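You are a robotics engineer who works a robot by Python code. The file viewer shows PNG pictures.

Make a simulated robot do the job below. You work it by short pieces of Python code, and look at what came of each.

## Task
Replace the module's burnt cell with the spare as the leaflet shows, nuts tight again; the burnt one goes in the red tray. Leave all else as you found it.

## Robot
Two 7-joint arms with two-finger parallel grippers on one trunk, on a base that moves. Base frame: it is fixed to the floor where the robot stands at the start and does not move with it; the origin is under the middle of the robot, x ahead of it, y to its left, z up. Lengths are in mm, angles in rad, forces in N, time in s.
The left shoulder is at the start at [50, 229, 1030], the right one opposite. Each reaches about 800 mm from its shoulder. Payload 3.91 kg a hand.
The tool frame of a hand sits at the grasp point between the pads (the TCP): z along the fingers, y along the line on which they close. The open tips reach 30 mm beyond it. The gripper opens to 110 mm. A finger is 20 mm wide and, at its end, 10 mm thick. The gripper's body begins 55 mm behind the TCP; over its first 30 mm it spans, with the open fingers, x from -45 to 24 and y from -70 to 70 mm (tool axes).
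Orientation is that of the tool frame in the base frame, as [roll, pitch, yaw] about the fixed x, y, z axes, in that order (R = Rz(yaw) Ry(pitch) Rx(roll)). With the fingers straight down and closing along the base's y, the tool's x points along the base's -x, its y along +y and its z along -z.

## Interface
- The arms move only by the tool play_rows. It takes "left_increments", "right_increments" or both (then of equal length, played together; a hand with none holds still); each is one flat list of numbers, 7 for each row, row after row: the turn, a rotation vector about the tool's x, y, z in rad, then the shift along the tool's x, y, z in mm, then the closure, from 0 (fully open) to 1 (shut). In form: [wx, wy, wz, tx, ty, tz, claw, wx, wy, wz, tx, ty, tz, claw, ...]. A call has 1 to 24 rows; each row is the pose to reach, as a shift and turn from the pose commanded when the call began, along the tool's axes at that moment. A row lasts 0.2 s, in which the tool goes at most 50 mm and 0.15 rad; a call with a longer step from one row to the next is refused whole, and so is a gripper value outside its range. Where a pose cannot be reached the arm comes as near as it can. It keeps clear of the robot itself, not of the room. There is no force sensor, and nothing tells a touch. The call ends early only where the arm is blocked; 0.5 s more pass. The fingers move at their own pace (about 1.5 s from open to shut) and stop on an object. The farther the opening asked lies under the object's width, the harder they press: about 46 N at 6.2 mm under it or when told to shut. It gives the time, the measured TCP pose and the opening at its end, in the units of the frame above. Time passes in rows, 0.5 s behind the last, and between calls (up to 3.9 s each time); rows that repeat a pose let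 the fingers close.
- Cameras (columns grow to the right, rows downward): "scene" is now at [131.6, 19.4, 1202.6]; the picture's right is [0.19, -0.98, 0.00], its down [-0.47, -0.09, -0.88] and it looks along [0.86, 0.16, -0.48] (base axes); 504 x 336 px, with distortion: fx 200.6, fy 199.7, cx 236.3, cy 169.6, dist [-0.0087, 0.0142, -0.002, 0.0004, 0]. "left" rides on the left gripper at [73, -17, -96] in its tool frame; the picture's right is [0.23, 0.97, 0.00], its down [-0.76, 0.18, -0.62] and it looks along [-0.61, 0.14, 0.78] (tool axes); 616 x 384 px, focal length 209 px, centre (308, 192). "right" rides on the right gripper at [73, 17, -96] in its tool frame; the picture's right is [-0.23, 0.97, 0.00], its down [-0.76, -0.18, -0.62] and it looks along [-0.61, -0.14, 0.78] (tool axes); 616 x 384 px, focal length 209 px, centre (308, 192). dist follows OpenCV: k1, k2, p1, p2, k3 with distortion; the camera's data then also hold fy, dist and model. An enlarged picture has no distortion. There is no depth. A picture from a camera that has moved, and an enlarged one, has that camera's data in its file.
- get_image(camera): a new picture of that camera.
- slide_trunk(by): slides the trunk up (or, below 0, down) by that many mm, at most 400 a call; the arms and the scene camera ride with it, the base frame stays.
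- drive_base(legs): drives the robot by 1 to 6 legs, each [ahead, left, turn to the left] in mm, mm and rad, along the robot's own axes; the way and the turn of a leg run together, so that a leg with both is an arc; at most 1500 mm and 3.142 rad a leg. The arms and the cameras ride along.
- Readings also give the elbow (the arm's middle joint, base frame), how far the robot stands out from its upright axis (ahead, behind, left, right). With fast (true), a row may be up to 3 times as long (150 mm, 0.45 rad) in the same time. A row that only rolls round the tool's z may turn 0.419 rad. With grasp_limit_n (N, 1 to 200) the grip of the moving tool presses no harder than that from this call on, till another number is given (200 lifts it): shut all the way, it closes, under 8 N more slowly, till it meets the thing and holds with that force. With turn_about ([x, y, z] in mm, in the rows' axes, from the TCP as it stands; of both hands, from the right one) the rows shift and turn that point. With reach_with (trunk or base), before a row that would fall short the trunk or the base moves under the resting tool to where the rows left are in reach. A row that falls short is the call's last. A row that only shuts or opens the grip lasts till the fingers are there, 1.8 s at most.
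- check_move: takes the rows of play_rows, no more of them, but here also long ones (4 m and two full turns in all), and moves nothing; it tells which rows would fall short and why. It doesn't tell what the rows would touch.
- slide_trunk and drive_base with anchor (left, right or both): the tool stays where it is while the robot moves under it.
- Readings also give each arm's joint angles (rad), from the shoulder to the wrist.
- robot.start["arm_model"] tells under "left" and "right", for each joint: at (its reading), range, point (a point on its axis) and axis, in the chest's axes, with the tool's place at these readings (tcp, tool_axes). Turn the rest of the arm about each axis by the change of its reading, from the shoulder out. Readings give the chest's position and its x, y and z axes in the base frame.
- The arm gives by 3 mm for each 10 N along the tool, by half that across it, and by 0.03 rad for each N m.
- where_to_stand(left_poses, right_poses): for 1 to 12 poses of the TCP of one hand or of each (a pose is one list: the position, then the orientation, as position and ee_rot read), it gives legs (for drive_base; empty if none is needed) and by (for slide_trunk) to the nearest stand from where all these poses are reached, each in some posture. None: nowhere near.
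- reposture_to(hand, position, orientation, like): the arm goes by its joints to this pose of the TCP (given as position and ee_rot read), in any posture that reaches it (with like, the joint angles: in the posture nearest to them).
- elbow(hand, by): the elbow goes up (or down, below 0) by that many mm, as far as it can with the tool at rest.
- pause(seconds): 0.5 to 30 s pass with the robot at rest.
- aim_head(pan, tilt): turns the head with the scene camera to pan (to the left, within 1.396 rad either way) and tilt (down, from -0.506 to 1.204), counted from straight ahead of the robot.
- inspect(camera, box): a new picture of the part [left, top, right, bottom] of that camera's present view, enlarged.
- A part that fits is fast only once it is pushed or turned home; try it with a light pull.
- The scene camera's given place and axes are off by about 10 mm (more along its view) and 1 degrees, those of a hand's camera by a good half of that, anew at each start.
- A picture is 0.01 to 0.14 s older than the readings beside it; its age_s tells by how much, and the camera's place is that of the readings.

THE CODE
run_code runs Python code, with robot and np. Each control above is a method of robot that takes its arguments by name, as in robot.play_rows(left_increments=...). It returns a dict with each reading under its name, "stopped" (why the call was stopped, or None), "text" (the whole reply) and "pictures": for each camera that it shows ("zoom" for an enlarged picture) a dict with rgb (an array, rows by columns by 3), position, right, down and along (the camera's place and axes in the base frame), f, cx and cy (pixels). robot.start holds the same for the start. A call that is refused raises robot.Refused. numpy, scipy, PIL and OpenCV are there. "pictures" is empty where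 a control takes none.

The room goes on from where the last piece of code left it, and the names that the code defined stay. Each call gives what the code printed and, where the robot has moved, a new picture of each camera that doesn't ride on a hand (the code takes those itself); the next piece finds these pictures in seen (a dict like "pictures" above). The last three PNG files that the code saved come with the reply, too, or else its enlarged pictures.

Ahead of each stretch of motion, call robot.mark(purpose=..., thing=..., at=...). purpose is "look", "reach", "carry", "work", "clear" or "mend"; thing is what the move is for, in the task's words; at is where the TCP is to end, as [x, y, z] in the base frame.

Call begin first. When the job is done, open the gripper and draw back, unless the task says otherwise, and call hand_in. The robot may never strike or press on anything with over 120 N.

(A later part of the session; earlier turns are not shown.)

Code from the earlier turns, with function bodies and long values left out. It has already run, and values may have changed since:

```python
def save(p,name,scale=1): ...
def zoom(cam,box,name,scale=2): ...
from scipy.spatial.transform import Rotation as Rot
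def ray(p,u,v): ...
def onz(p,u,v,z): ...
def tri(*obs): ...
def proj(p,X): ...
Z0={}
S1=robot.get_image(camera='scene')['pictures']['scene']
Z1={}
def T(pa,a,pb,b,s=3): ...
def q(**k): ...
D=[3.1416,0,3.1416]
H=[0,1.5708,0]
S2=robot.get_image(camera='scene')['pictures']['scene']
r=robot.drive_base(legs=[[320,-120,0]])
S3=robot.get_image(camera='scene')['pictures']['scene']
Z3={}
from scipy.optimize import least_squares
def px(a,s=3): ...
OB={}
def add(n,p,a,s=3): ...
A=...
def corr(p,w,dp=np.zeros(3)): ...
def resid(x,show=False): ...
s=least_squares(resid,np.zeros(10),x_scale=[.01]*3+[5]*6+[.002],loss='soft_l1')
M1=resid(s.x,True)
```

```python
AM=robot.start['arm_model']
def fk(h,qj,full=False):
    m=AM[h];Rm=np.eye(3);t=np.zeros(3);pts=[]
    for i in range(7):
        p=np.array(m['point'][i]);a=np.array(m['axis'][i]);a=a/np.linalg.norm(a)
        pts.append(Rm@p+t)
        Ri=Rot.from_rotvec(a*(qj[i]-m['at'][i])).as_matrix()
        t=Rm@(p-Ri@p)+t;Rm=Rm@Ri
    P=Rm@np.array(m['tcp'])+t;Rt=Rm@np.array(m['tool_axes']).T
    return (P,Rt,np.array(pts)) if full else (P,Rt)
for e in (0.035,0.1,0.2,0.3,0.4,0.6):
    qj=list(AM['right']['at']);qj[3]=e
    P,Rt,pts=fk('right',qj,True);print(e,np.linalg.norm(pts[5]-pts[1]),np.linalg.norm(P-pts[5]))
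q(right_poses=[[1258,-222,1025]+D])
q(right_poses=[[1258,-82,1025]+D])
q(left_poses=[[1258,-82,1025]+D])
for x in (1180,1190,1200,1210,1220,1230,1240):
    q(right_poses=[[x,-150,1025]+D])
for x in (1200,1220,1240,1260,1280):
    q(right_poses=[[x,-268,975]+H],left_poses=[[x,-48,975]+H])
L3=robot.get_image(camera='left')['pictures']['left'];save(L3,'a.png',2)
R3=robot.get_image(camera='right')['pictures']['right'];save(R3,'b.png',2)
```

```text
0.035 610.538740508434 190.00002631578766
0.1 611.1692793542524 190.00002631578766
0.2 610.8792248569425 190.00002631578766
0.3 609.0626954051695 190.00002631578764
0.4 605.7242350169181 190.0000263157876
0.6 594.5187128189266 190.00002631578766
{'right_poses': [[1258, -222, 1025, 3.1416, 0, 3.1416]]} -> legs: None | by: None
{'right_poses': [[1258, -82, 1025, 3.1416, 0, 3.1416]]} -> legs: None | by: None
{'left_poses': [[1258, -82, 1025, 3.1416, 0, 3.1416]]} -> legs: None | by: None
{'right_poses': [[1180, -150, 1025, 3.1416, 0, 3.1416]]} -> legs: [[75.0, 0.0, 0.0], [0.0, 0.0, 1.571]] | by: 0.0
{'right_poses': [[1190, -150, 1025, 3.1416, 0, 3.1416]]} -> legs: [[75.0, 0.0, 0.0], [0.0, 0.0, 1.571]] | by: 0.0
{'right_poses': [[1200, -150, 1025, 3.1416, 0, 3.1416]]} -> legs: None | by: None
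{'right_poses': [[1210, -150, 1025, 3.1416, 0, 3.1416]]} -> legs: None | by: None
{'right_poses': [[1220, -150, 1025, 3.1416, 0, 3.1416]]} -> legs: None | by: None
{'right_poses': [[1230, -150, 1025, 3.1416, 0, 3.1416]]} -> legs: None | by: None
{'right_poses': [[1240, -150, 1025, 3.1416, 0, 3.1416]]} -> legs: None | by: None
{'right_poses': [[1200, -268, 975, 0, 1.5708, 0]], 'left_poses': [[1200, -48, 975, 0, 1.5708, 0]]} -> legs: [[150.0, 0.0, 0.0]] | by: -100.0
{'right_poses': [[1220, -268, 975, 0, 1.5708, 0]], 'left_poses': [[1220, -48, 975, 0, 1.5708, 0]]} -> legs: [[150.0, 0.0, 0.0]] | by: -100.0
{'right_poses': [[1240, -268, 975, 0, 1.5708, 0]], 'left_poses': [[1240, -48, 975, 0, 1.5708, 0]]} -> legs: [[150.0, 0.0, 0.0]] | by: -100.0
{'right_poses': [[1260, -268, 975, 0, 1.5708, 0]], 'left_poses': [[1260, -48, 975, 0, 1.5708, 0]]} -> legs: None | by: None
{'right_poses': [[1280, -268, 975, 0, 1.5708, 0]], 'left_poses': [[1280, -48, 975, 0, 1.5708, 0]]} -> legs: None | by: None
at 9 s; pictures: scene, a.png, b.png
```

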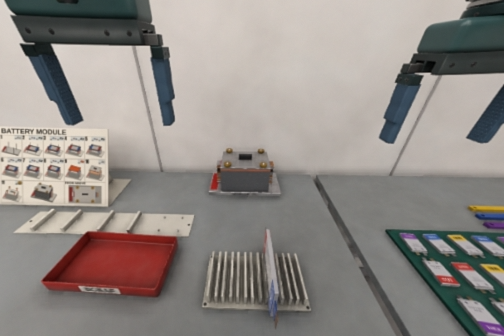

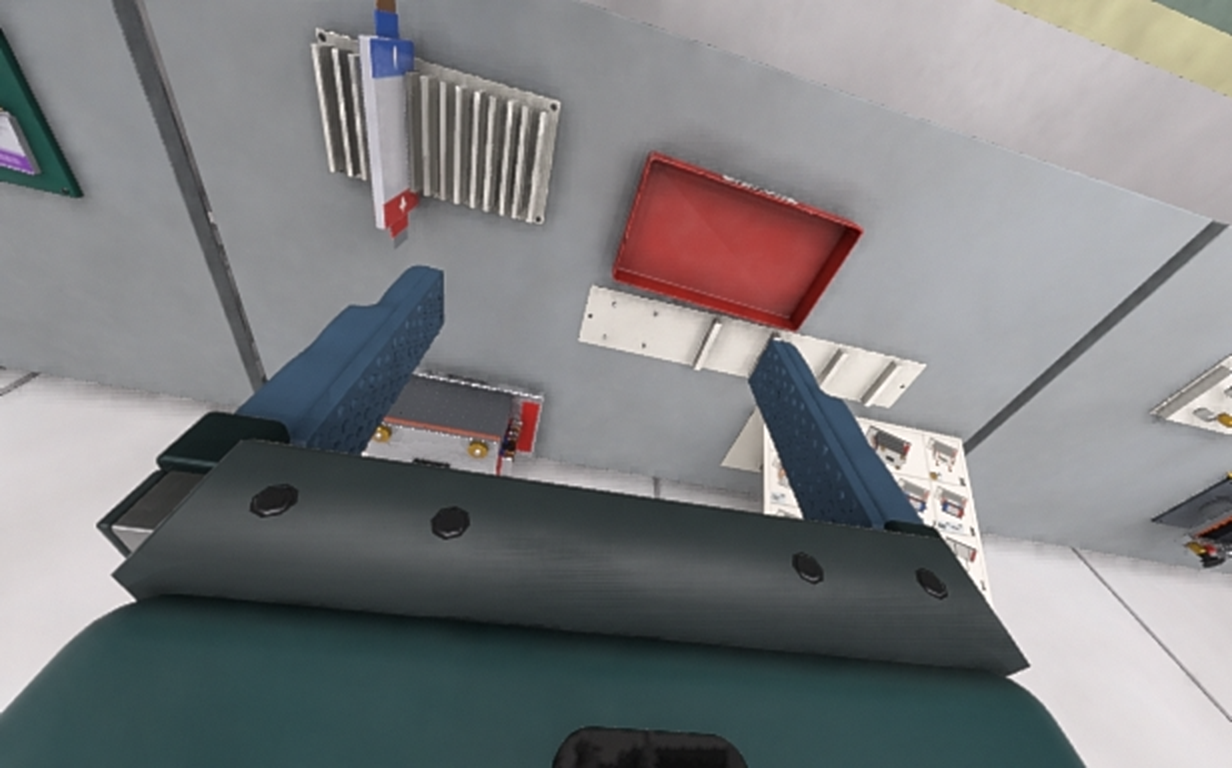

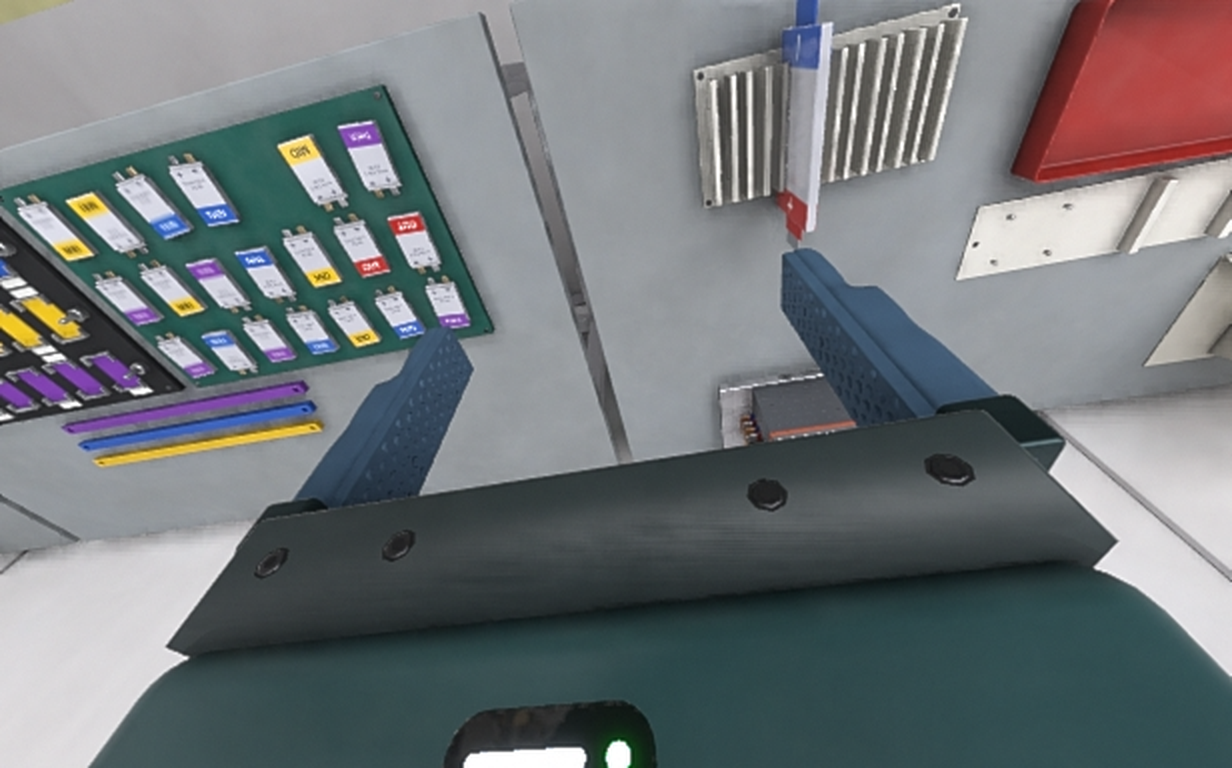

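```python
def Rrpy(e): return Rot.from_euler('xyz',e).as_matrix()
def rpy(Rm): return Rot.from_matrix(Rm).as_euler('xyz')
ST={'last':r}
CMD={};NOBS={}
def meas(h,r=None):
    r=r or ST['last']; return np.array(r[h+'_position'],float),Rrpy(r[h+'_ee_rot'])
GR={'left':0.,'right':0.}
def sync(hs=('left','right')):
    for h in hs: CMD[h]=meas(h);NOBS[h]=1
sync()
def blend(h):
    NOBS[h]+=1;a=max(1/NOBS[h],0.25);P,Rm=CMD[h];Pm,Rmm=meas(h)
    CMD[h]=(P+a*(Pm-P),Rm@Rot.from_rotvec(a*Rot.from_matrix(Rm.T@Rmm).as_rotvec()).as_matrix())
def rows_of(h,poses):
    P0,R0_=CMD[h];out=[]
    for P,Rm,c in poses:
        out+=list(Rot.from_matrix(R0_.T@Rm).as_rotvec())+list(R0_.T@(P-P0))+[float(np.clip(c,0,1))]
    return [float(v) for v in out]
def show(r,hs):
    for h in hs:
        P,Rm=CMD[h];Pm,Rmm=meas(h,r)
        print(h,'t',r['time_s'],'pos',Pm,'err',Pm-P,'rerr',np.round(Rot.from_matrix(Rmm@Rm.T).as_rotvec()*1000),'open',r[h+'_opening'],'q',np.round(r[h+'_joint angles'],2).tolist())
def play(paths,free=True,quiet=False,**kw):
    """paths: {hand:[(P,R,claw),...]}"""
    n=max(len(v) for v in paths.values())
    paths={h:list(v)+[v[-1]]*(n-len(v)) for h,v in paths.items()}
    for i in range(0,n,24):
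        r=robot.play_rows(**{h+'_increments':rows_of(h,v[i:i+24]) for h,v in paths.items()},**kw)
        ST['last']=r
        for h,v in paths.items():
            P,Rm,c=v[min(i+24,n)-1];CMD[h]=(np.array(P,float),Rm);GR[h]=c
        if r['stopped']:
            print('STOPPED',r['stopped']);show(r,paths);print(r['text']);sync(list(paths));raise RuntimeError('stopped')
    if not quiet: show(r,paths)
    if free:
        for h in paths: blend(h)
    return r
def claw(w): return 1-w/110.
def seg(a,b,v=45,w=0.14,n=None,ease=False):
    P0,Ra,c0=a;P1,Rb,c1=b;P0=np.array(P0,float);P1=np.array(P1,float)
    rv=Rot.from_matrix(Ra.T@Rb).as_rotvec()
    k=1.5 if ease else 1
    n=n or max(1,int(np.ceil(max(k*np.linalg.norm(P1-P0)/v,k*np.linalg.norm(rv)/w))))
    ss=np.arange(1,n+1)/n
    if ease: ss=ss*ss*(3-2*ss)
    return [(P0+(P1-P0)*s,Ra@Rot.from_rotvec(rv*s).as_matrix(),c0+(c1-c0)*s) for s in ss]
def cur(h): return (CMD[h][0].copy(),CMD[h][1].copy(),GR[h])
def roll(a,ang,step=0.4,dz=0,c=None):
    P,Rm,c0=a;n=int(np.ceil(abs(ang)/step));c=c0 if c is None else c
    return [(P+np.array([0,0,dz*i/n]),Rm@Rot.from_rotvec([0,0,ang*i/n]).as_matrix(),c) for i in range(1,n+1)]
def pic(cam,name=None,s=2):
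    p=robot.get_image(camera=cam)['pictures'][cam]
    if name: save(p,name,s)
    return p
robot.mark(purpose='reach',thing='nuts',at=[719,-382,1312])
r=play({'right':roll(cur('right'),2.7)})
R4=pic('right','a.png')
```

```text
right t 10.5 pos [ 719.1 -382.  1311.8] err [-0.2 -0.4 -0.4] rerr [6. 4. 3.] open 110.0 q [-0.33, 2.45, 0.72, 1.65, -0.73, 1.67, 0.14]
at 10 s; pictures: scene, a.png
```

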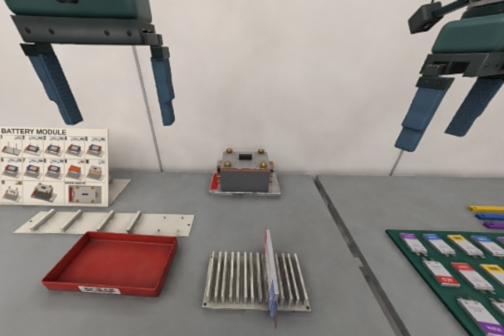

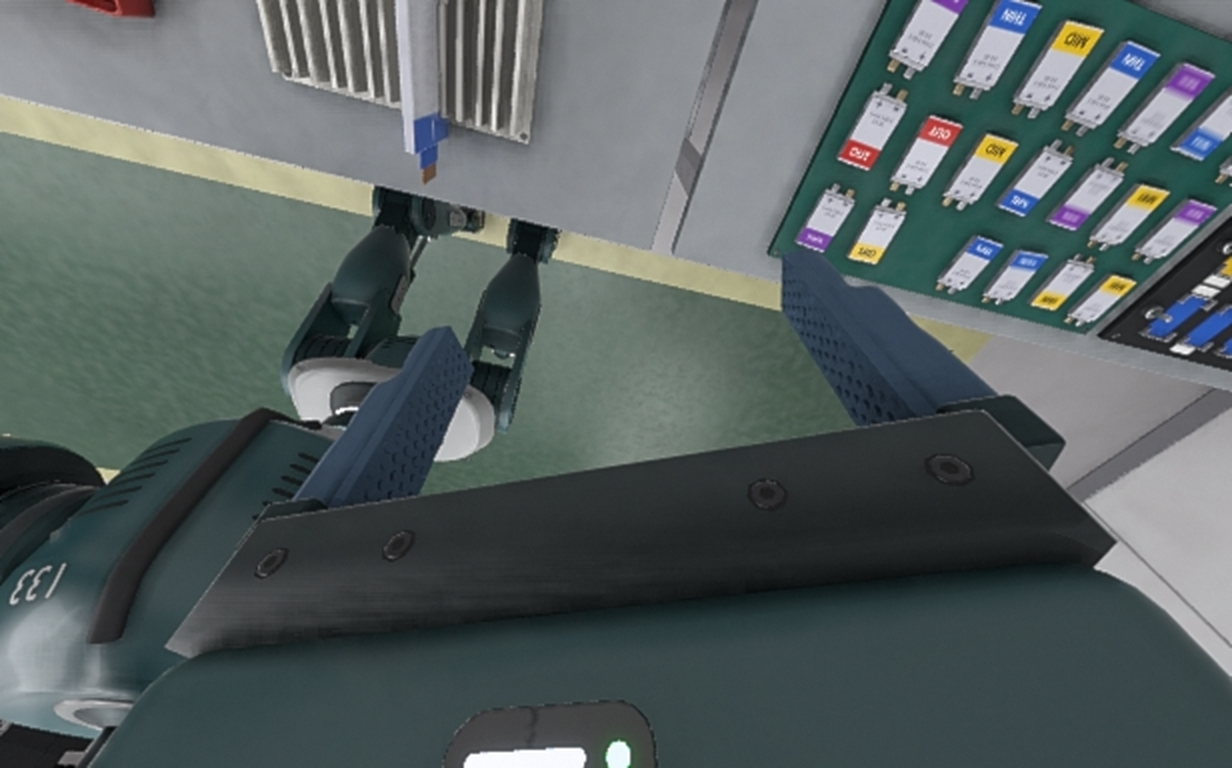

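```python
p=zoom('right',[110,80,300,245],'a.png',2)
def onplane(p,u,v,ax,val):
    o,d=ray(p,u,v); return o+d*(val-o[ax])/d[ax]
for n,(u,v) in dict(hipR=(516,425),hipR2=(523,380),hipL=(283,385),pelvR=(495,425),pelvL=(288,385),kneeR=(557,240),kneeL=(373,205),thighR=(540,300),chestbot=(262,408)).items():
    print(n,onplane(R4,u/2,v/2,0,320)-[0,-120.6,0],onplane(R4,u/2,v/2,0,360)-[0,-120.6,0])
for u,v in ((0,96),(380,184),(652,250),(672,256)): print(onz(R4,u/2,v/2,866))
print(onz(R4,523/2,135/2,871.4))
for u,v in ((590,2),(1215,222)): print(onz(L3,u/2,v/2,866))
print(onz(L3,321/2,36/2,871.4))
```

```text
hipR [ 320.  -190.3  948.1] [ 360.  -195.   987.1]
hipR2 [ 320.  -181.5  838.7] [ 360.  -187.   886.9]
hipL [320.  144.9 941.5] [360.  111.8 981. ]
pelvR [ 320.  -160.1  955. ] [ 360.  -167.4  993.3]
pelvL [320.  139.1 939.9] [360.  106.5 979.5]
kneeR [ 320.  -162.6  167.1] [ 360.  -169.7  272.1]
kneeL [320.  344.1 202.8] [360.  294.2 304.7]
thighR [ 320.  -168.   547.5] [ 360.  -174.6  620.3]
chestbot [320.  142.7 990.5] [ 360.   109.8 1025.9]
[611.4 277.5 866. ]
[ 607.6 -112.8  866. ]
[ 600.4 -454.8  866. ]
[ 598.3 -483.1  866. ]
[ 697.4 -278.4  871.4]
[604.4 -18.5 866. ]
[623.3 832.9 866. ]
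[ 695.5 -285.   871.4]
at 10 s; pictures: a.png
```

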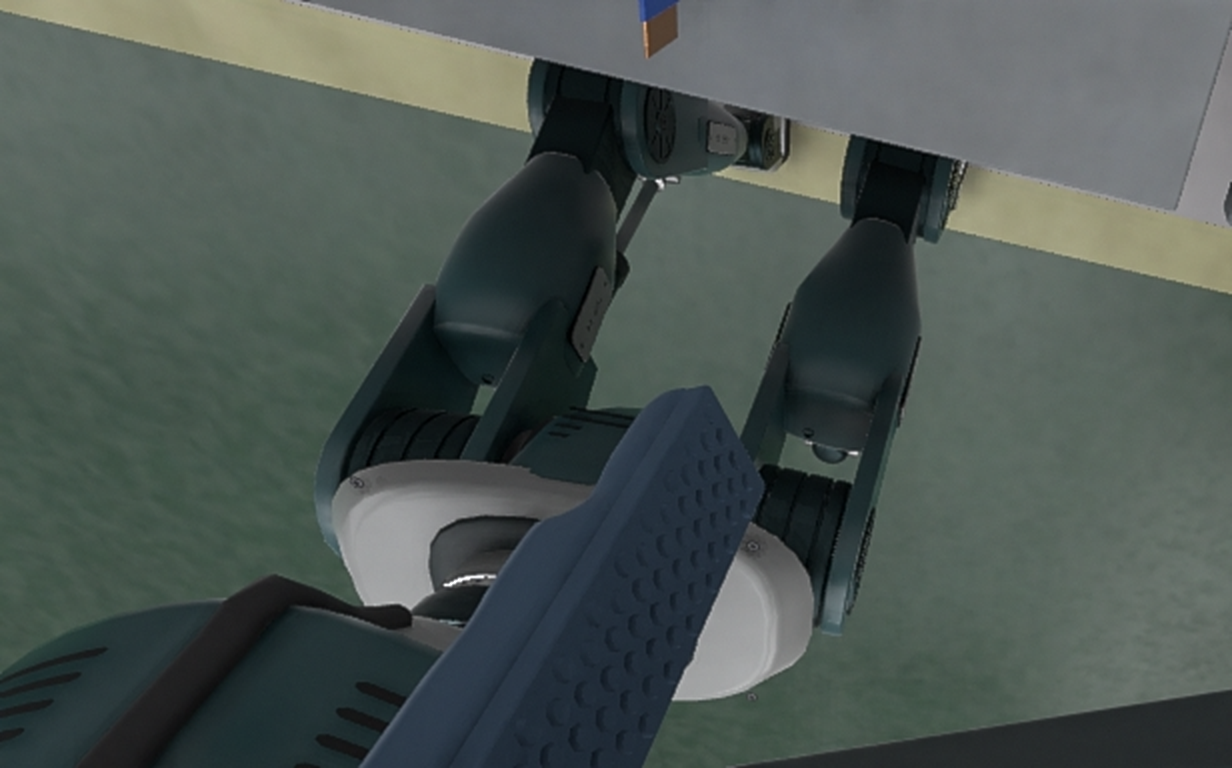

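```python
WS,DS=s.x[:3],s.x[3:6]
def sc(p): return corr(p,WS,DS)
def plane_of(p,a,b):
    o,d1=ray(p,*a);o,d2=ray(p,*b);n=np.cross(d1,d2);return o,n/np.linalg.norm(n)
# wall seams as vertical lines
def seam(obs,z):
    A=[];b=[]
    for p,a,c in obs:
        o,n=plane_of(sc(p),px(a),px(c));A.append(n[:2]);b.append(n@o-n[2]*z)
    return np.linalg.lstsq(np.array(A),np.array(b),rcond=None)[0]
print(seam([(S1,(703,10),(702,460)),(S3,(402,140),(485,512))],1000))
print(seam([(S1,(1420,350),(1311,517)),(S3,(1320,232),(1172,525))],1000))
for a in ((485,516),(930,524),(1172,528)): print(onz(sc(S3),*px(a),866))
p=zoom('left',[240,175,300,245],'a.png',2)
p=zoom('right',[0,0,616,384],'c.png',1)
p=zoom('scene',[0,130,110,208],'b.png',3)
```

```text
[1323.8  269.9]
[1356.6 -929.6]
[1301.6  262.2  866. ]
[1285.9 -472.6  866. ]
[1277.  -859.6  866. ]
at 10 s; pictures: a.png, c.png, b.png
```

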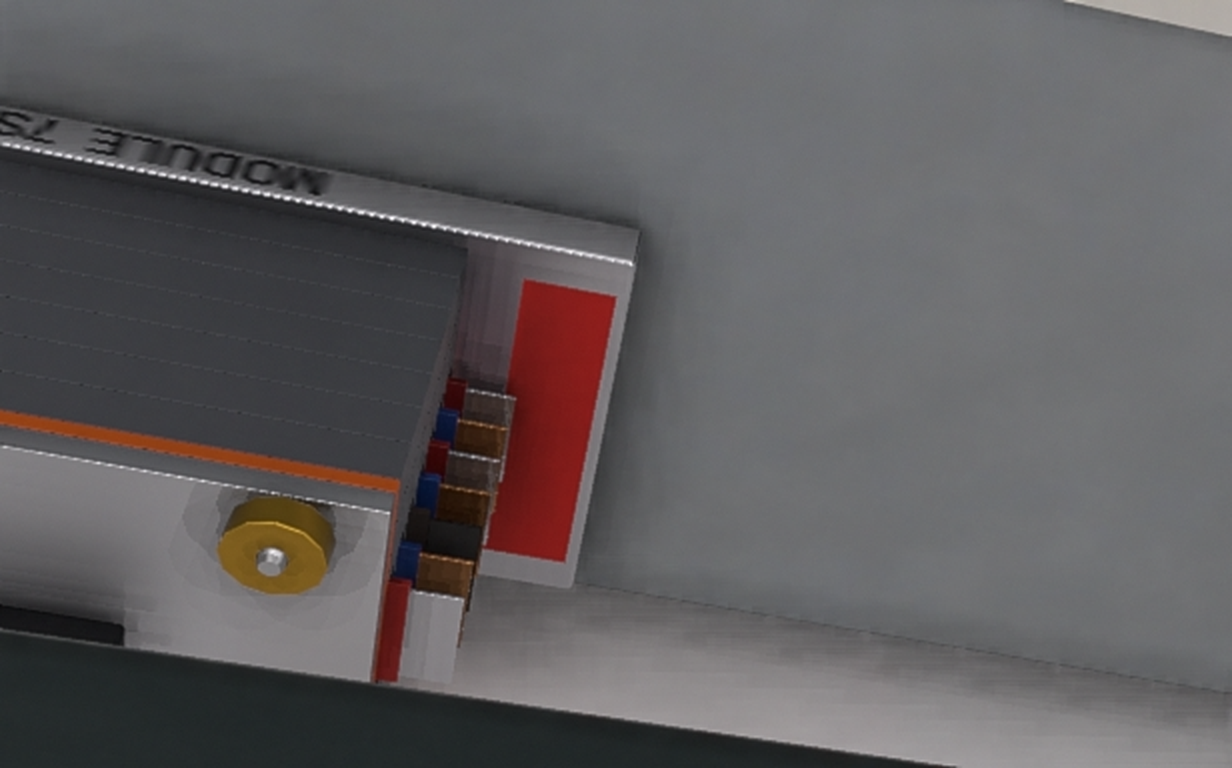

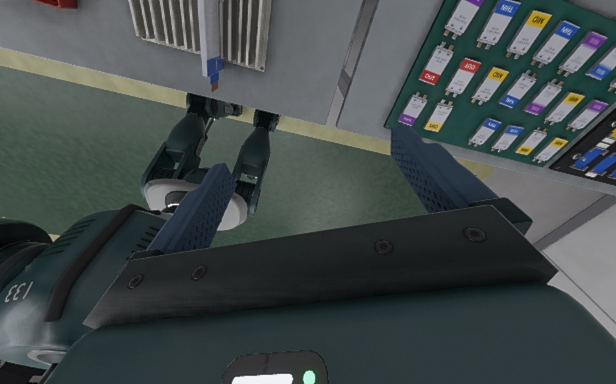

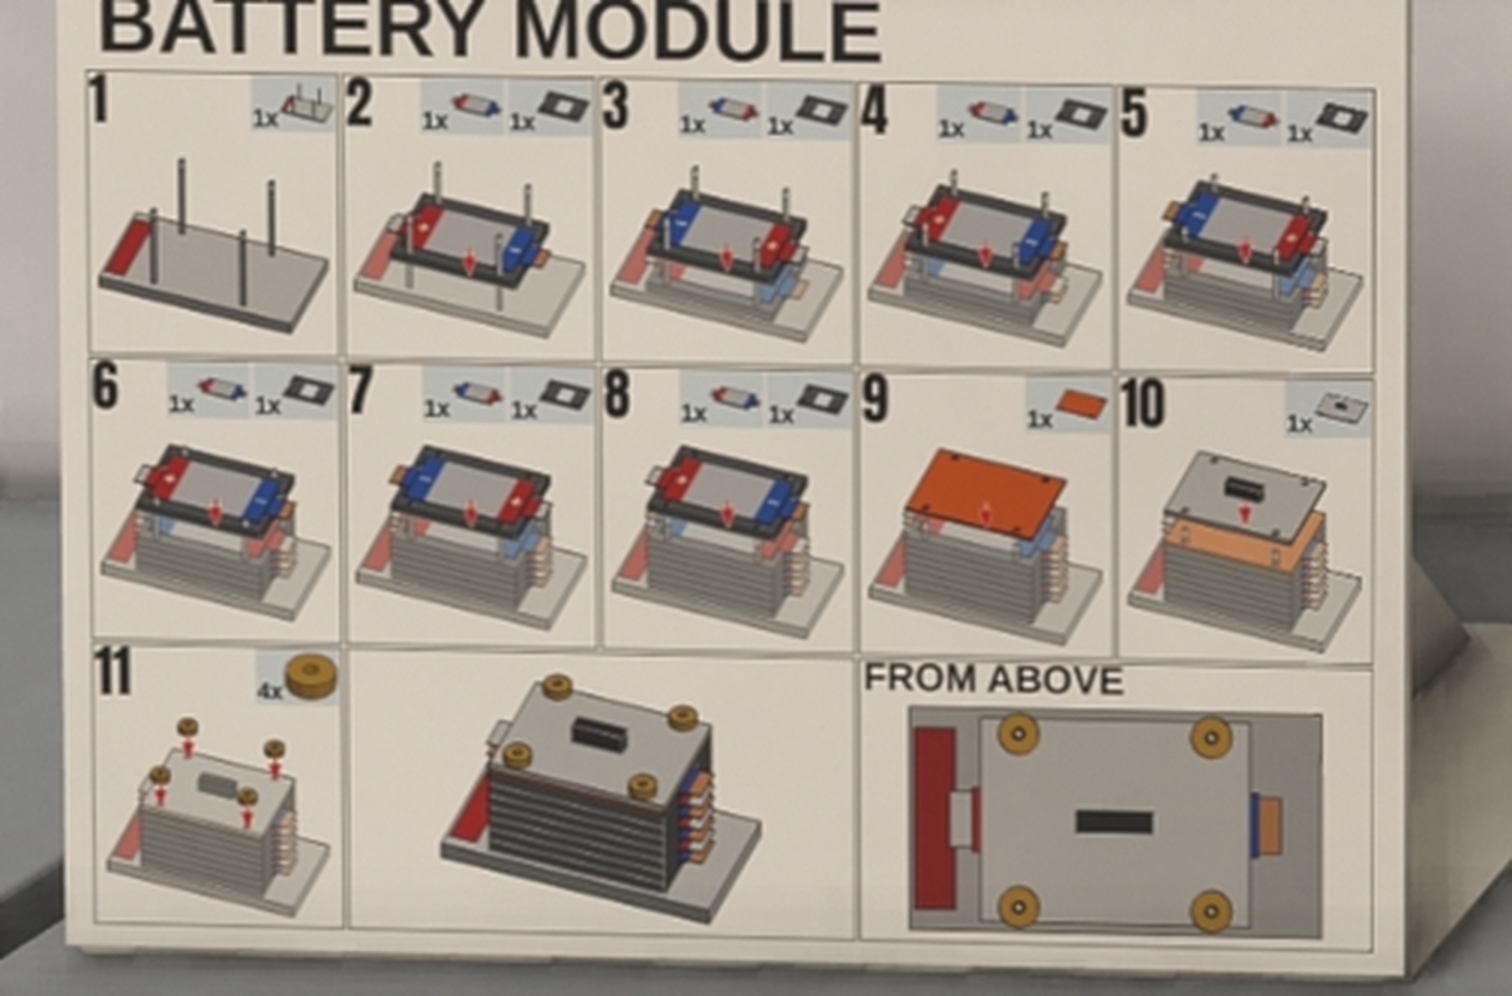

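```python
def chest(r=None):
    r=r or ST['last'];return np.array(r['chest position'],float),np.array(r['chest axes'],float).T
def base_move(f,**k):
    c0,A0=chest();r=f(**k);ST['last']=r;c1,A1=chest(r)
    if r['stopped']: print('STOPPED',r['stopped'])
    for h in CMD:
        P,Rm=CMD[h];CMD[h]=(c1+A1@A0.T@(P-c0),A1@A0.T@Rm)
    print('t',r['time_s'],'chest',c1,np.round(Rot.from_matrix(A1).as_rotvec(),4).tolist(),r['robot x, y, heading'])
    show(r,CMD);return r
robot.mark(purpose='reach',thing='module',at=[855,-410,1312])
r=base_move(robot.drive_base,legs=[[135,-30,0]])
sync()
def ik(h,P,Rm,q0,it=60):
    c,A=chest();Pl=A.T@(P-c);Rl=A.T@Rm;qj=np.array(q0,float);rg=np.array(AM[h]['range'])
    def err(qj):
        p,R_=fk(h,qj);return np.r_[(Pl-p)/300,Rot.from_matrix(Rl@R_.T).as_rotvec()]
    for _ in range(it):
        e=err(qj)
        if np.linalg.norm(e)<1e-4:break
        J=np.array([(e-err(qj+1e-5*np.eye(7)[i]))/1e-5 for i in range(7)]).T
        free=np.ones(7,bool)
        for _ in range(3):
            Jf=J*free;dq=Jf.T@np.linalg.solve(Jf@Jf.T+1e-4*np.eye(6),e)
            bad=((qj+dq<rg[:,0])|(qj+dq>rg[:,1]))&free
            if not bad.any():break
            free&=~bad
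        qj=np.clip(qj+dq*min(1,0.3/(abs(dq).max()+1e-9)),rg[:,0],rg[:,1])
    return qj,np.linalg.norm(err(qj))
def sim(h,path,every=4):
    qj=ST['last'][h+'_joint angles'];c,A=chest()
    for i,(P,Rm,_) in enumerate(path):
        qj,e=ik(h,P,Rm,qj)
        if i%every==0 or i==len(path)-1 or e>2e-3: print(h,i,P,np.round(qj,2).tolist(),'elb',A@fk(h,qj,True)[2][3]+c,'ERR %.3f'%e if e>2e-3 else '')
def frame(z,xhint):
    z=np.array(z,float);z/=np.linalg.norm(z);x=np.array(xhint,float);x=x-z*(x@z);x/=np.linalg.norm(x);return np.c_[x,np.cross(z,x),z]
def check(paths):
    try:
        r=robot.check_move(**{h+'_increments':rows_of(h,v) for h,v in paths.items()});print(r['text'])
    except robot.Refused as e: print('refused',e)
S5=pic('scene','a.png',3)
Z5={'mod':zoom('scene',[195,150,295,216],'b.png',3)}
```

```text
t 12.1 chest [ 454.9 -151.  1229.3] [0.0, 0.0008, 0.0056] [455.5, -149.7, 0.003]
left t 12.1 pos [ 842.2    5.  1340.3] err [1.3 0.6 0.1] rerr [-3.  2. -1.] open 110.1 q [2.22, 0.6, -1.46, 1.58, -0.98, 2.01, -2.0]
right t 12.1 pos [ 855.1 -412.1 1312.6] err [ 0.7 -0.4  1.2] rerr [3. 1. 2.] open 110.0 q [-0.33, 2.45, 0.72, 1.65, -0.73, 1.67, 0.14]
at 12 s; pictures: scene, a.png, b.png
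```

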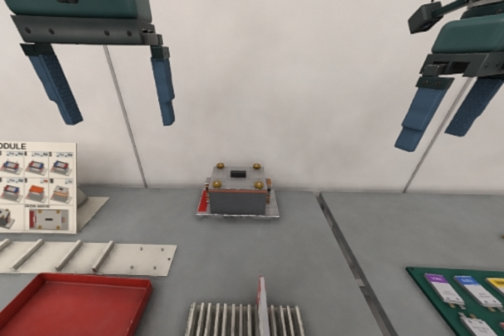

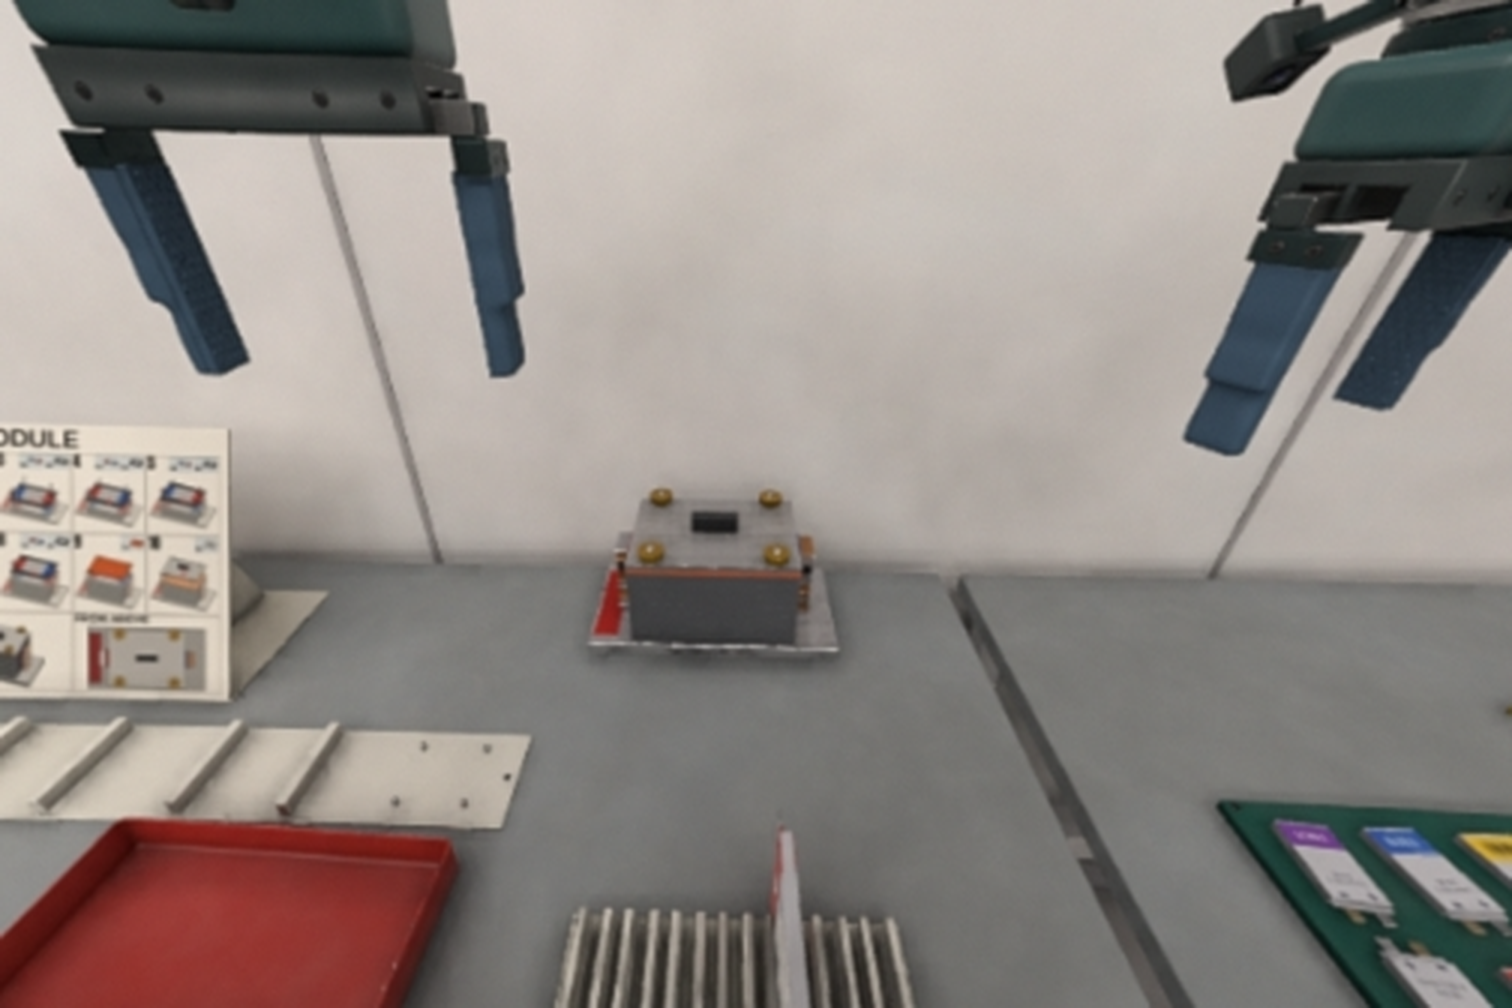

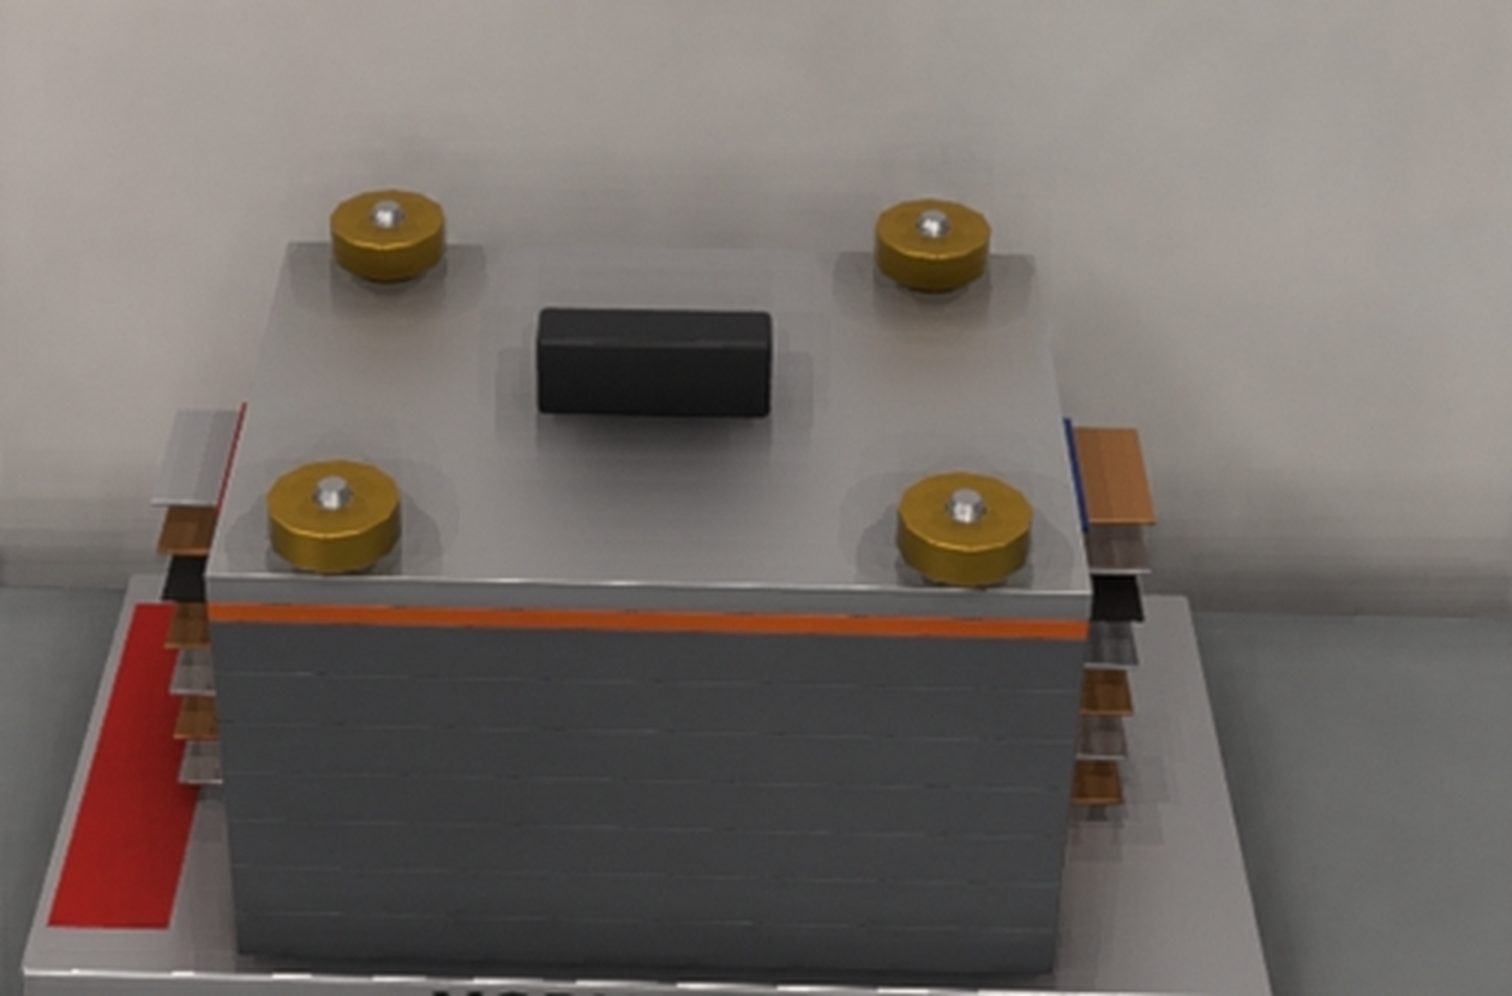

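```python
MY=np.radians(-1.2);Rm0=Rot.from_rotvec([0,0,MY]).as_matrix();MC=np.array([1198.,-150.7,0])
MC0=MC.copy();MY0=MY
def mod(v,u,z): return MC+Rot.from_rotvec([0,0,MY]).apply([v,u,z])
SG={'left':1,'right':-1}
def dragpose(h,gap,z=905,v=-50):
    sg=SG[h];Rm=Rot.from_rotvec([0,0,MY]).as_matrix()@frame([0.52,-0.5*sg,-0.69],[0,sg,0])
    edge=mod(v,sg*(98+gap),z)
    return (edge-30*Rm[:,2]+10*Rm[:,0],Rm,1.0)
paths={}
for h in SG:
    g=dragpose(h,25,z=925);print(g[0])
    paths[h]=seg(cur(h),g,n=20,ease=True)
    sim(h,paths[h])
check(paths)
```

```text
[1138.5   -2.7  941.7]
left 0 [ 844.3    4.9 1337.4] [2.21, 0.61, -1.46, 1.58, -1.0, 2.0, -2.02] elb [ 714.3  239.9 1390.7] 
left 4 [ 888.5    3.8 1278. ] [2.09, 0.65, -1.48, 1.69, -1.23, 1.84, -2.3] elb [ 727.   251.3 1358.5] 
left 8 [ 968.2    1.7 1170.8] [1.84, 0.72, -1.55, 1.77, -1.6, 1.46, -2.79] elb [ 739.5  269.2 1296.1] 
left 10 [1012.5    0.6 1111.2] [1.91, 0.71, -1.87, 1.78, -1.72, 1.05, -2.94] elb [ 738.3  267.3 1305.1] ERR 0.064
left 11 [1034.2   -0.  1082. ] [1.81, 0.71, -1.87, 1.79, -1.91, 0.94, -2.94] elb [ 744.9  267.1 1281.1] ERR 0.129
left 12 [1055.    -0.6 1054. ] [1.7, 0.7, -1.87, 1.77, -2.1, 0.83, -2.94] elb [ 749.8  265.9 1256.3] ERR 0.189
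left 13 [1074.5   -1.1 1027.8] [1.61, 0.7, -1.87, 1.72, -2.28, 0.72, -2.94] elb [ 752.6  264.2 1231.9] ERR 0.241
left 14 [1092.2   -1.5 1004. ] [1.51, 0.69, -1.87, 1.64, -2.45, 0.58, -2.94] elb [ 753.6  261.7 1208.8] ERR 0.281
left 15 [1107.7   -1.9  983.2] [1.43, 0.67, -1.87, 1.54, -2.61, 0.42, -2.94] elb [ 754.   257.8 1188.7] ERR 0.305
left 16 [1120.5   -2.3  965.9] [1.37, 0.65, -1.87, 1.42, -2.73, 0.26, -2.94] elb [ 755.1  251.7 1172.7] ERR 0.315
left 17 [1130.2   -2.5  952.9] [1.33, 0.62, -1.87, 1.3, -2.82, 0.12, -2.94] elb [ 757.4  244.1 1161.5] ERR 0.315
left 18 [1136.3   -2.7  944.6] [1.31, 0.59, -1.87, 1.23, -2.86, 0.04, -2.94] elb [ 760.1  237.3 1155.4] ERR 0.311
left 19 [1138.5   -2.7  941.7] [1.31, 0.58, -1.87, 1.2, -2.86, 0.02, -2.94] elb [ 761.3  234.5 1153.7] ERR 0.310
[1132.3 -296.   941.7]
right 0 [ 857.1 -411.3 1309.9] [-0.34, 2.45, 0.71, 1.64, -0.73, 1.66, 0.15] elb [ 603.1 -566.9 1457.3] 
right 4 [ 898.4 -394.  1254.7] [-0.47, 2.46, 0.66, 1.63, -0.68, 1.44, 0.36] elb [ 633.7 -565.2 1443.2] 
right 8 [ 973.  -362.7 1154.9] [-0.74, 2.49, 0.62, 1.56, -0.58, 1.03, 0.67] elb [ 690.9 -557.3 1404.8] 
right 12 [1054.2 -328.7 1046.2] [-1.12, 2.55, 0.69, 1.39, -0.49, 0.6, 0.98] elb [ 752.2 -539.7 1331.1] 
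right 13 [1072.4 -321.1 1021.8] [-1.12, 2.55, 0.63, 1.45, -0.41, 0.45, 1.01] elb [ 752.  -540.4 1330.3] ERR 0.072
right 14 [1089.  -314.2  999.7] [-1.12, 2.55, 0.59, 1.49, -0.32, 0.32, 1.04] elb [ 751.9 -541.  1329.7] ERR 0.144
right 15 [1103.5 -308.1  980.3] [-1.12, 2.55, 0.56, 1.52, -0.24, 0.23, 1.04] elb [ 751.8 -541.4 1329.3] ERR 0.212
right 16 [1115.5 -303.1  964.3] [-1.12, 2.55, 0.55, 1.54, -0.15, 0.17, 1.03] elb [ 751.7 -541.6 1329.1] ERR 0.271
right 17 [1124.6 -299.3  952.1] [-1.12, 2.55, 0.53, 1.56, -0.05, 0.12, 0.99] elb [ 751.7 -541.8 1328.9] ERR 0.317
right 18 [1130.3 -296.9  944.4] [-1.12, 2.55, 0.53, 1.57, 0.04, 0.1, 0.94] elb [ 751.6 -541.9 1328.8] ERR 0.347
right 19 [1132.3 -296.   941.7] [-1.12, 2.55, 0.52, 1.57, 0.08, 0.09, 0.91] elb [ 751.6 -541.9 1328.8] ERR 0.358
left hand would fall short: row 11, 12, 13, 14, 15, 16, 17, 18, 19, 20 (row 11: joint 7 at its end (1 is at the shoulder); short by 12.0 mm and 0.052 rad; another posture of the arm reaches the last pose; with reach_with the robot looks for a place from which the rows are in reach)
right hand would fall short: row 14, 15, 16, 17, 18, 19, 20 (row 14: joint 1, 2 at its end (1 is at the shoulder); short by 18.0 mm and 0.07 rad; another posture of the arm reaches the last pose; with reach_with the robot looks for a place from which the rows are in reach)
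at 12 s; pictures: scene
```

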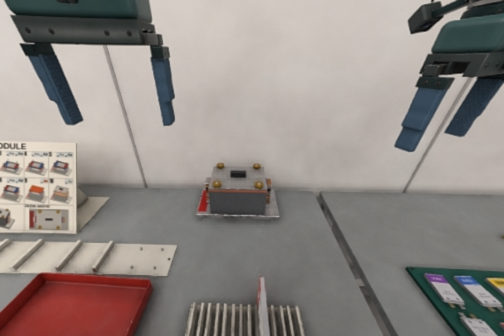

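```python
rng=np.random.default_rng(0)
def sols(h,P,Rm,n=60,top=8):
    rg=np.array(AM[h]['range']);out=[];c,A=chest()
    for _ in range(n):
        qj,e=ik(h,P,Rm,rng.uniform(rg[:,0],rg[:,1]),it=80)
        if e<1e-3: out.append((min((qj-rg[:,0])[[0,1,2,4,5,6]].min(),(rg[:,1]-qj).min()),qj))
    out.sort(key=lambda t:-t[0])
    for m,qj in out[:top]: print(h,round(m,2),np.round(qj,2).tolist(),'elb',A@fk(h,qj,True)[2][3]+c)
    return out
for h in SG:
    g=dragpose(h,25,z=925);o=sols(h,g[0],g[1],top=14)
    print()
    o=sols(h,np.array([985,-150+SG[h]*108,990.]),frame([0,0,-1],[0,SG[h],0]),top=10)
    print()
```

```text
left 0.89 [1.3, 0.49, -1.6, 0.95, -1.25, 0.56, 1.57] elb [ 775.4  208.6 1153.8]
left 0.89 [1.26, 0.49, -1.52, 0.95, -1.33, 0.6, 1.59] elb [ 772.8  208.5 1144.9]
left 0.89 [1.22, 0.49, -1.43, 0.95, -1.41, 0.63, 1.6] elb [ 770.2  207.7 1135.7]
left 0.89 [1.2, 0.49, -1.38, 0.95, 1.69, -0.65, -1.54] elb [ 768.8  207.  1131. ]
left 0.68 [0.89, 0.28, -0.53, 0.95, -2.1, 1.02, 1.5] elb [ 747.7  154.6 1052.8]
left 0.59 [0.85, 0.19, -0.34, 0.95, 0.89, -1.09, -1.7] elb [ 745.   132.5 1041.3]
left 0.37 [0.82, -0.03, 0.11, 0.95, 0.52, -1.24, -1.89] elb [ 744.4   73.  1032.9]
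left 0.32 [1.57, 0.4, -2.24, 0.95, -0.35, 0.37, 1.15] elb [ 794.6  186.6 1217.7]
left 0.23 [1.61, 0.38, -2.33, 0.95, -0.17, 0.36, 1.04] elb [ 797.1  180.1 1225.8]
left 0.1 [0.84, -0.11, 0.28, 0.95, -2.76, 1.28, 1.17] elb [ 746.3   50.7 1037.2]
left 0.0 [1.68, 0.29, -2.57, 0.95, -2.82, -0.37, -2.41] elb [ 803.1  159.5 1244.3]

left 0.6 [1.72, 0.37, -1.96, 1.36, 1.78, -1.27, -0.65] elb [ 796.3  176.3 1264.7]
left 0.57 [1.55, 0.42, -1.69, 1.36, 1.58, -1.44, -0.63] elb [ 794.5  187.2 1219.9]
left 0.5 [1.68, 0.39, -1.9, 1.36, -1.41, 1.31, 2.5] elb [ 796.2  179.9 1254.3]
left 0.5 [1.67, 0.39, -1.88, 1.36, -1.42, 1.32, 2.51] elb [ 796.1  180.7 1251.6]
left 0.3 [1.89, 0.27, -2.27, 1.36, -1.09, 1.08, 2.42] elb [ 794.4  148.7 1313.1]
left 0.25 [1.21, 0.37, -1.15, 1.36, 1.17, -1.76, -0.69] elb [ 782.2  174.5 1131. ]
left 0.2 [1.15, 0.34, -1.07, 1.36, 1.1, -1.81, -0.71] elb [ 779.2  168.1 1117.4]

right 0.94 [1.29, 0.54, -1.59, 1.05, 1.74, -0.53, -1.39] elb [ 772.7 -519.8 1153. ]
right 0.9 [1.33, 0.54, -1.66, 1.05, 1.8, -0.5, -1.4] elb [ 775.1 -519.4 1160.9]
right 0.89 [1.06, 0.49, -1.1, 1.05, -1.77, 0.75, 1.75] elb [ 756.6 -508.4 1098. ]
right 0.88 [1.04, 0.48, -1.05, 1.05, 1.34, -0.77, -1.4] elb [ 755.3 -506.3 1093.6]
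right 0.84 [1.36, 0.53, -1.73, 1.05, 1.86, -0.48, -1.42] elb [ 777.1 -518.6 1167.6]
right 0.81 [0.93, 0.41, -0.79, 1.05, 1.16, -0.89, -1.45] elb [ 747.6 -488.2 1066.7]
right 0.75 [1.4, 0.52, -1.81, 1.05, -1.18, 0.44, 1.69] elb [ 780.1 -516.8 1177.6]
right 0.67 [1.44, 0.51, -1.9, 1.05, -1.09, 0.41, 1.66] elb [ 782.9 -514.3 1186.8]
right 0.48 [0.77, 0.07, -0.09, 1.05, 0.64, -1.19, -1.72] elb [ 735.5 -399.7 1020.8]
right 0.41 [0.77, 0.11, -0.15, 1.05, -2.45, 1.17, 1.45] elb [ 735.8 -409.1 1022.2]
right 0.18 [1.65, 0.39, -2.38, 1.05, -0.16, 0.27, 1.09] elb [ 798.4 -484.7 1237.2]

right 0.3 [1.26, 0.4, -1.23, 1.38, -1.9, 1.71, 2.48] elb [ 787.1 -481.5 1144.5]
at 12 s; pictures: none, as the robot has not moved
```

```python
def repost(h,P,Rm,like):
    r=robot.reposture_to(hand=h,position=[float(v) for v in P],orientation=[float(v) for v in rpy(Rm)],like=[float(v) for v in like]);ST['last']=r
    if r['stopped']: print('STOPPED',r['stopped'])
    CMD[h]=(np.array(P,float),Rm);NOBS[h]=3;show(r,[h]);return r
for h,P in (('right',[1030,-335,1130]),('left',[1030,35,1130])):
    Rm=dragpose(h,25)[1]
    like,e=ik(h,np.array(P,float),Rm,[1.6,0.6,-1.7,1.3,-1.4,0.9,1.7]);print(np.round(like,2).tolist(),e)
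    robot.mark(purpose='reach',thing='module',at=P)
    r=repost(h,P,Rm,like)
L6=pic('left','a.png');R6=pic('right','b.png')
```

```text
[1.73, 0.96, -1.68, 1.73, -1.5, 0.77, 2.19] 9.954064755967716e-05
right t 16.6 pos [1031.  -335.2 1130.2] err [ 1.  -0.2  0.2] rerr [-2.  3.  2.] open 110.0 q [1.7, 0.96, -1.63, 1.72, -1.51, 0.79, 2.18]
[1.71, 0.95, -1.66, 1.69, -1.44, 0.78, 2.09] 2.8260563433170265e-05
left t 21.6 pos [1030.2   35.  1131.7] err [0.2 0.  1.7] rerr [-4. -3. -4.] open 110.1 q [1.67, 0.95, -1.61, 1.69, -1.45, 0.79, 2.08]
at 22 s; pictures: scene, a.png, b.png
```

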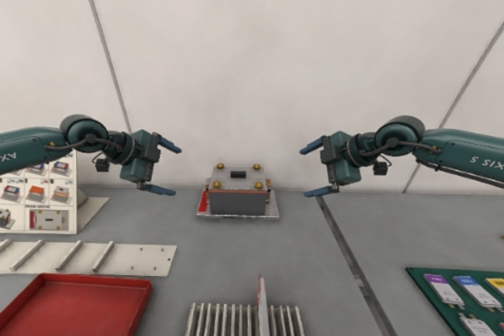

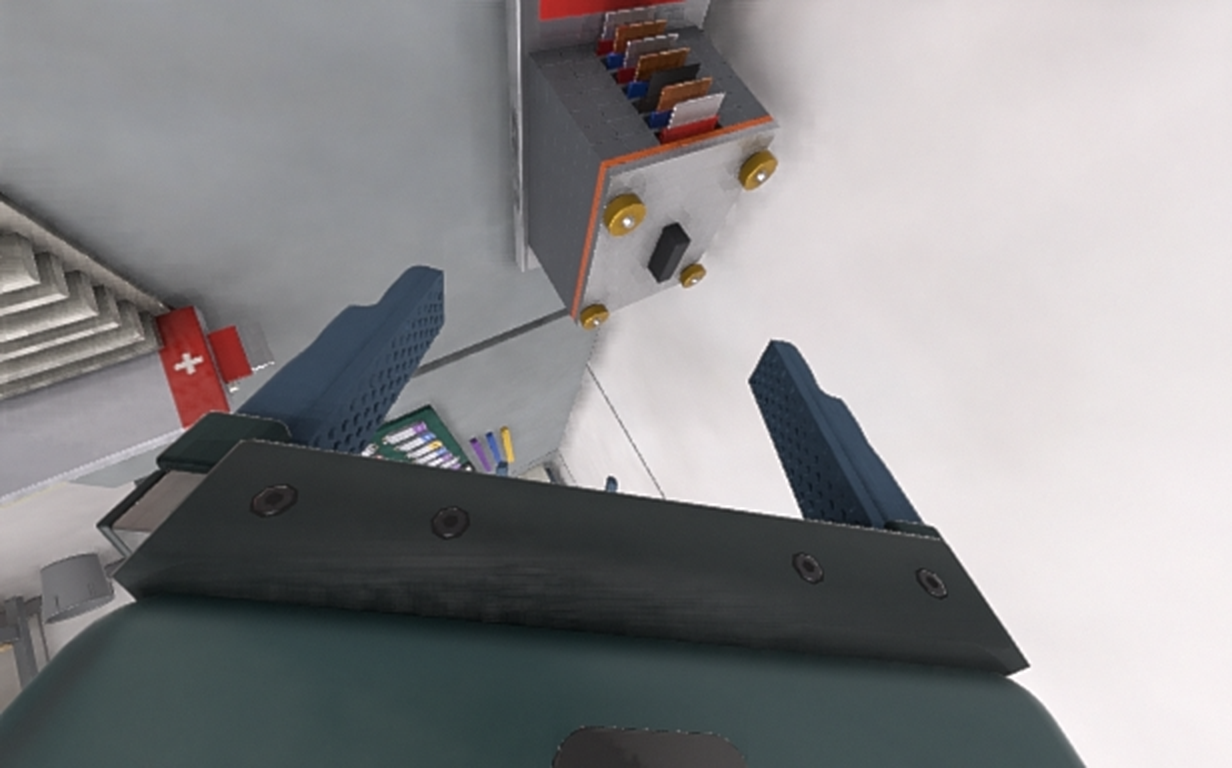

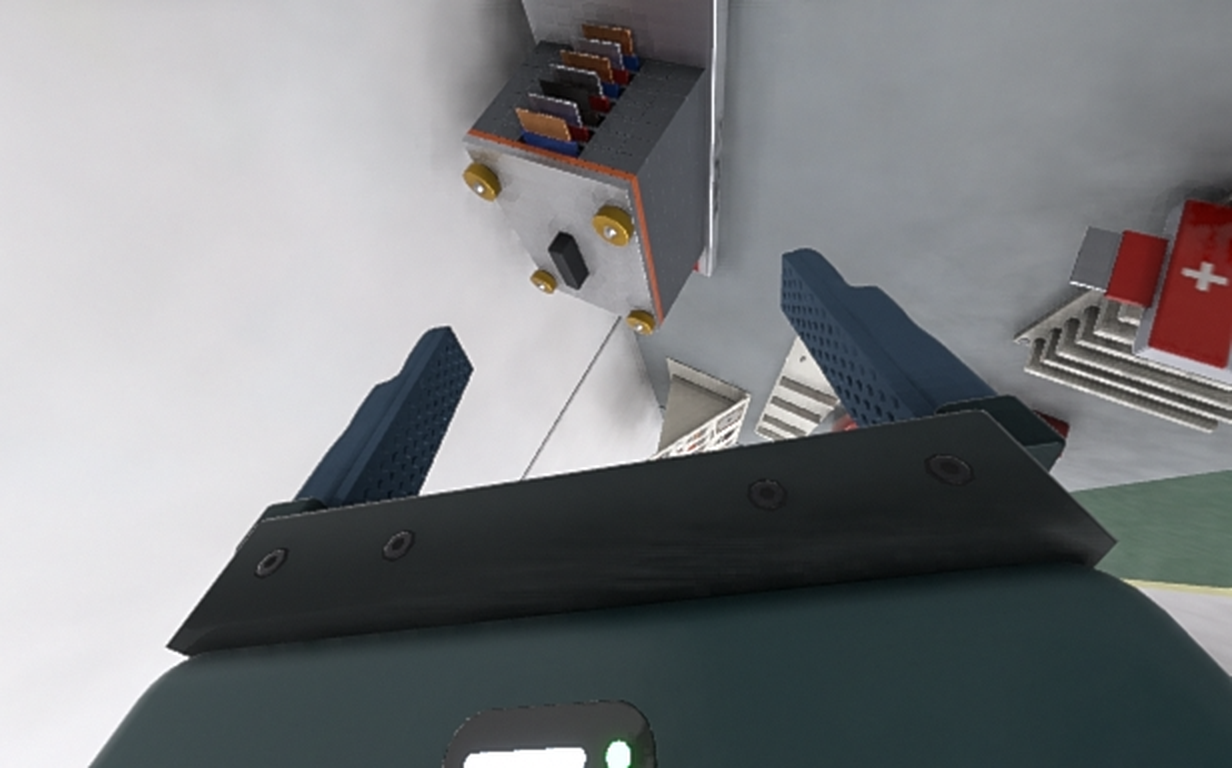

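```python
Z6={}
Z6['L']=zoom('left',[200,0,470,168],'a.png',2.5)
Z6['R']=zoom('right',[170,2,440,170],'b.png',2.5)
Z6['S']=zoom('scene',[115,115,385,235],'c.png',3)
```

```text
at 22 s; pictures: a.png, b.png, c.png
```

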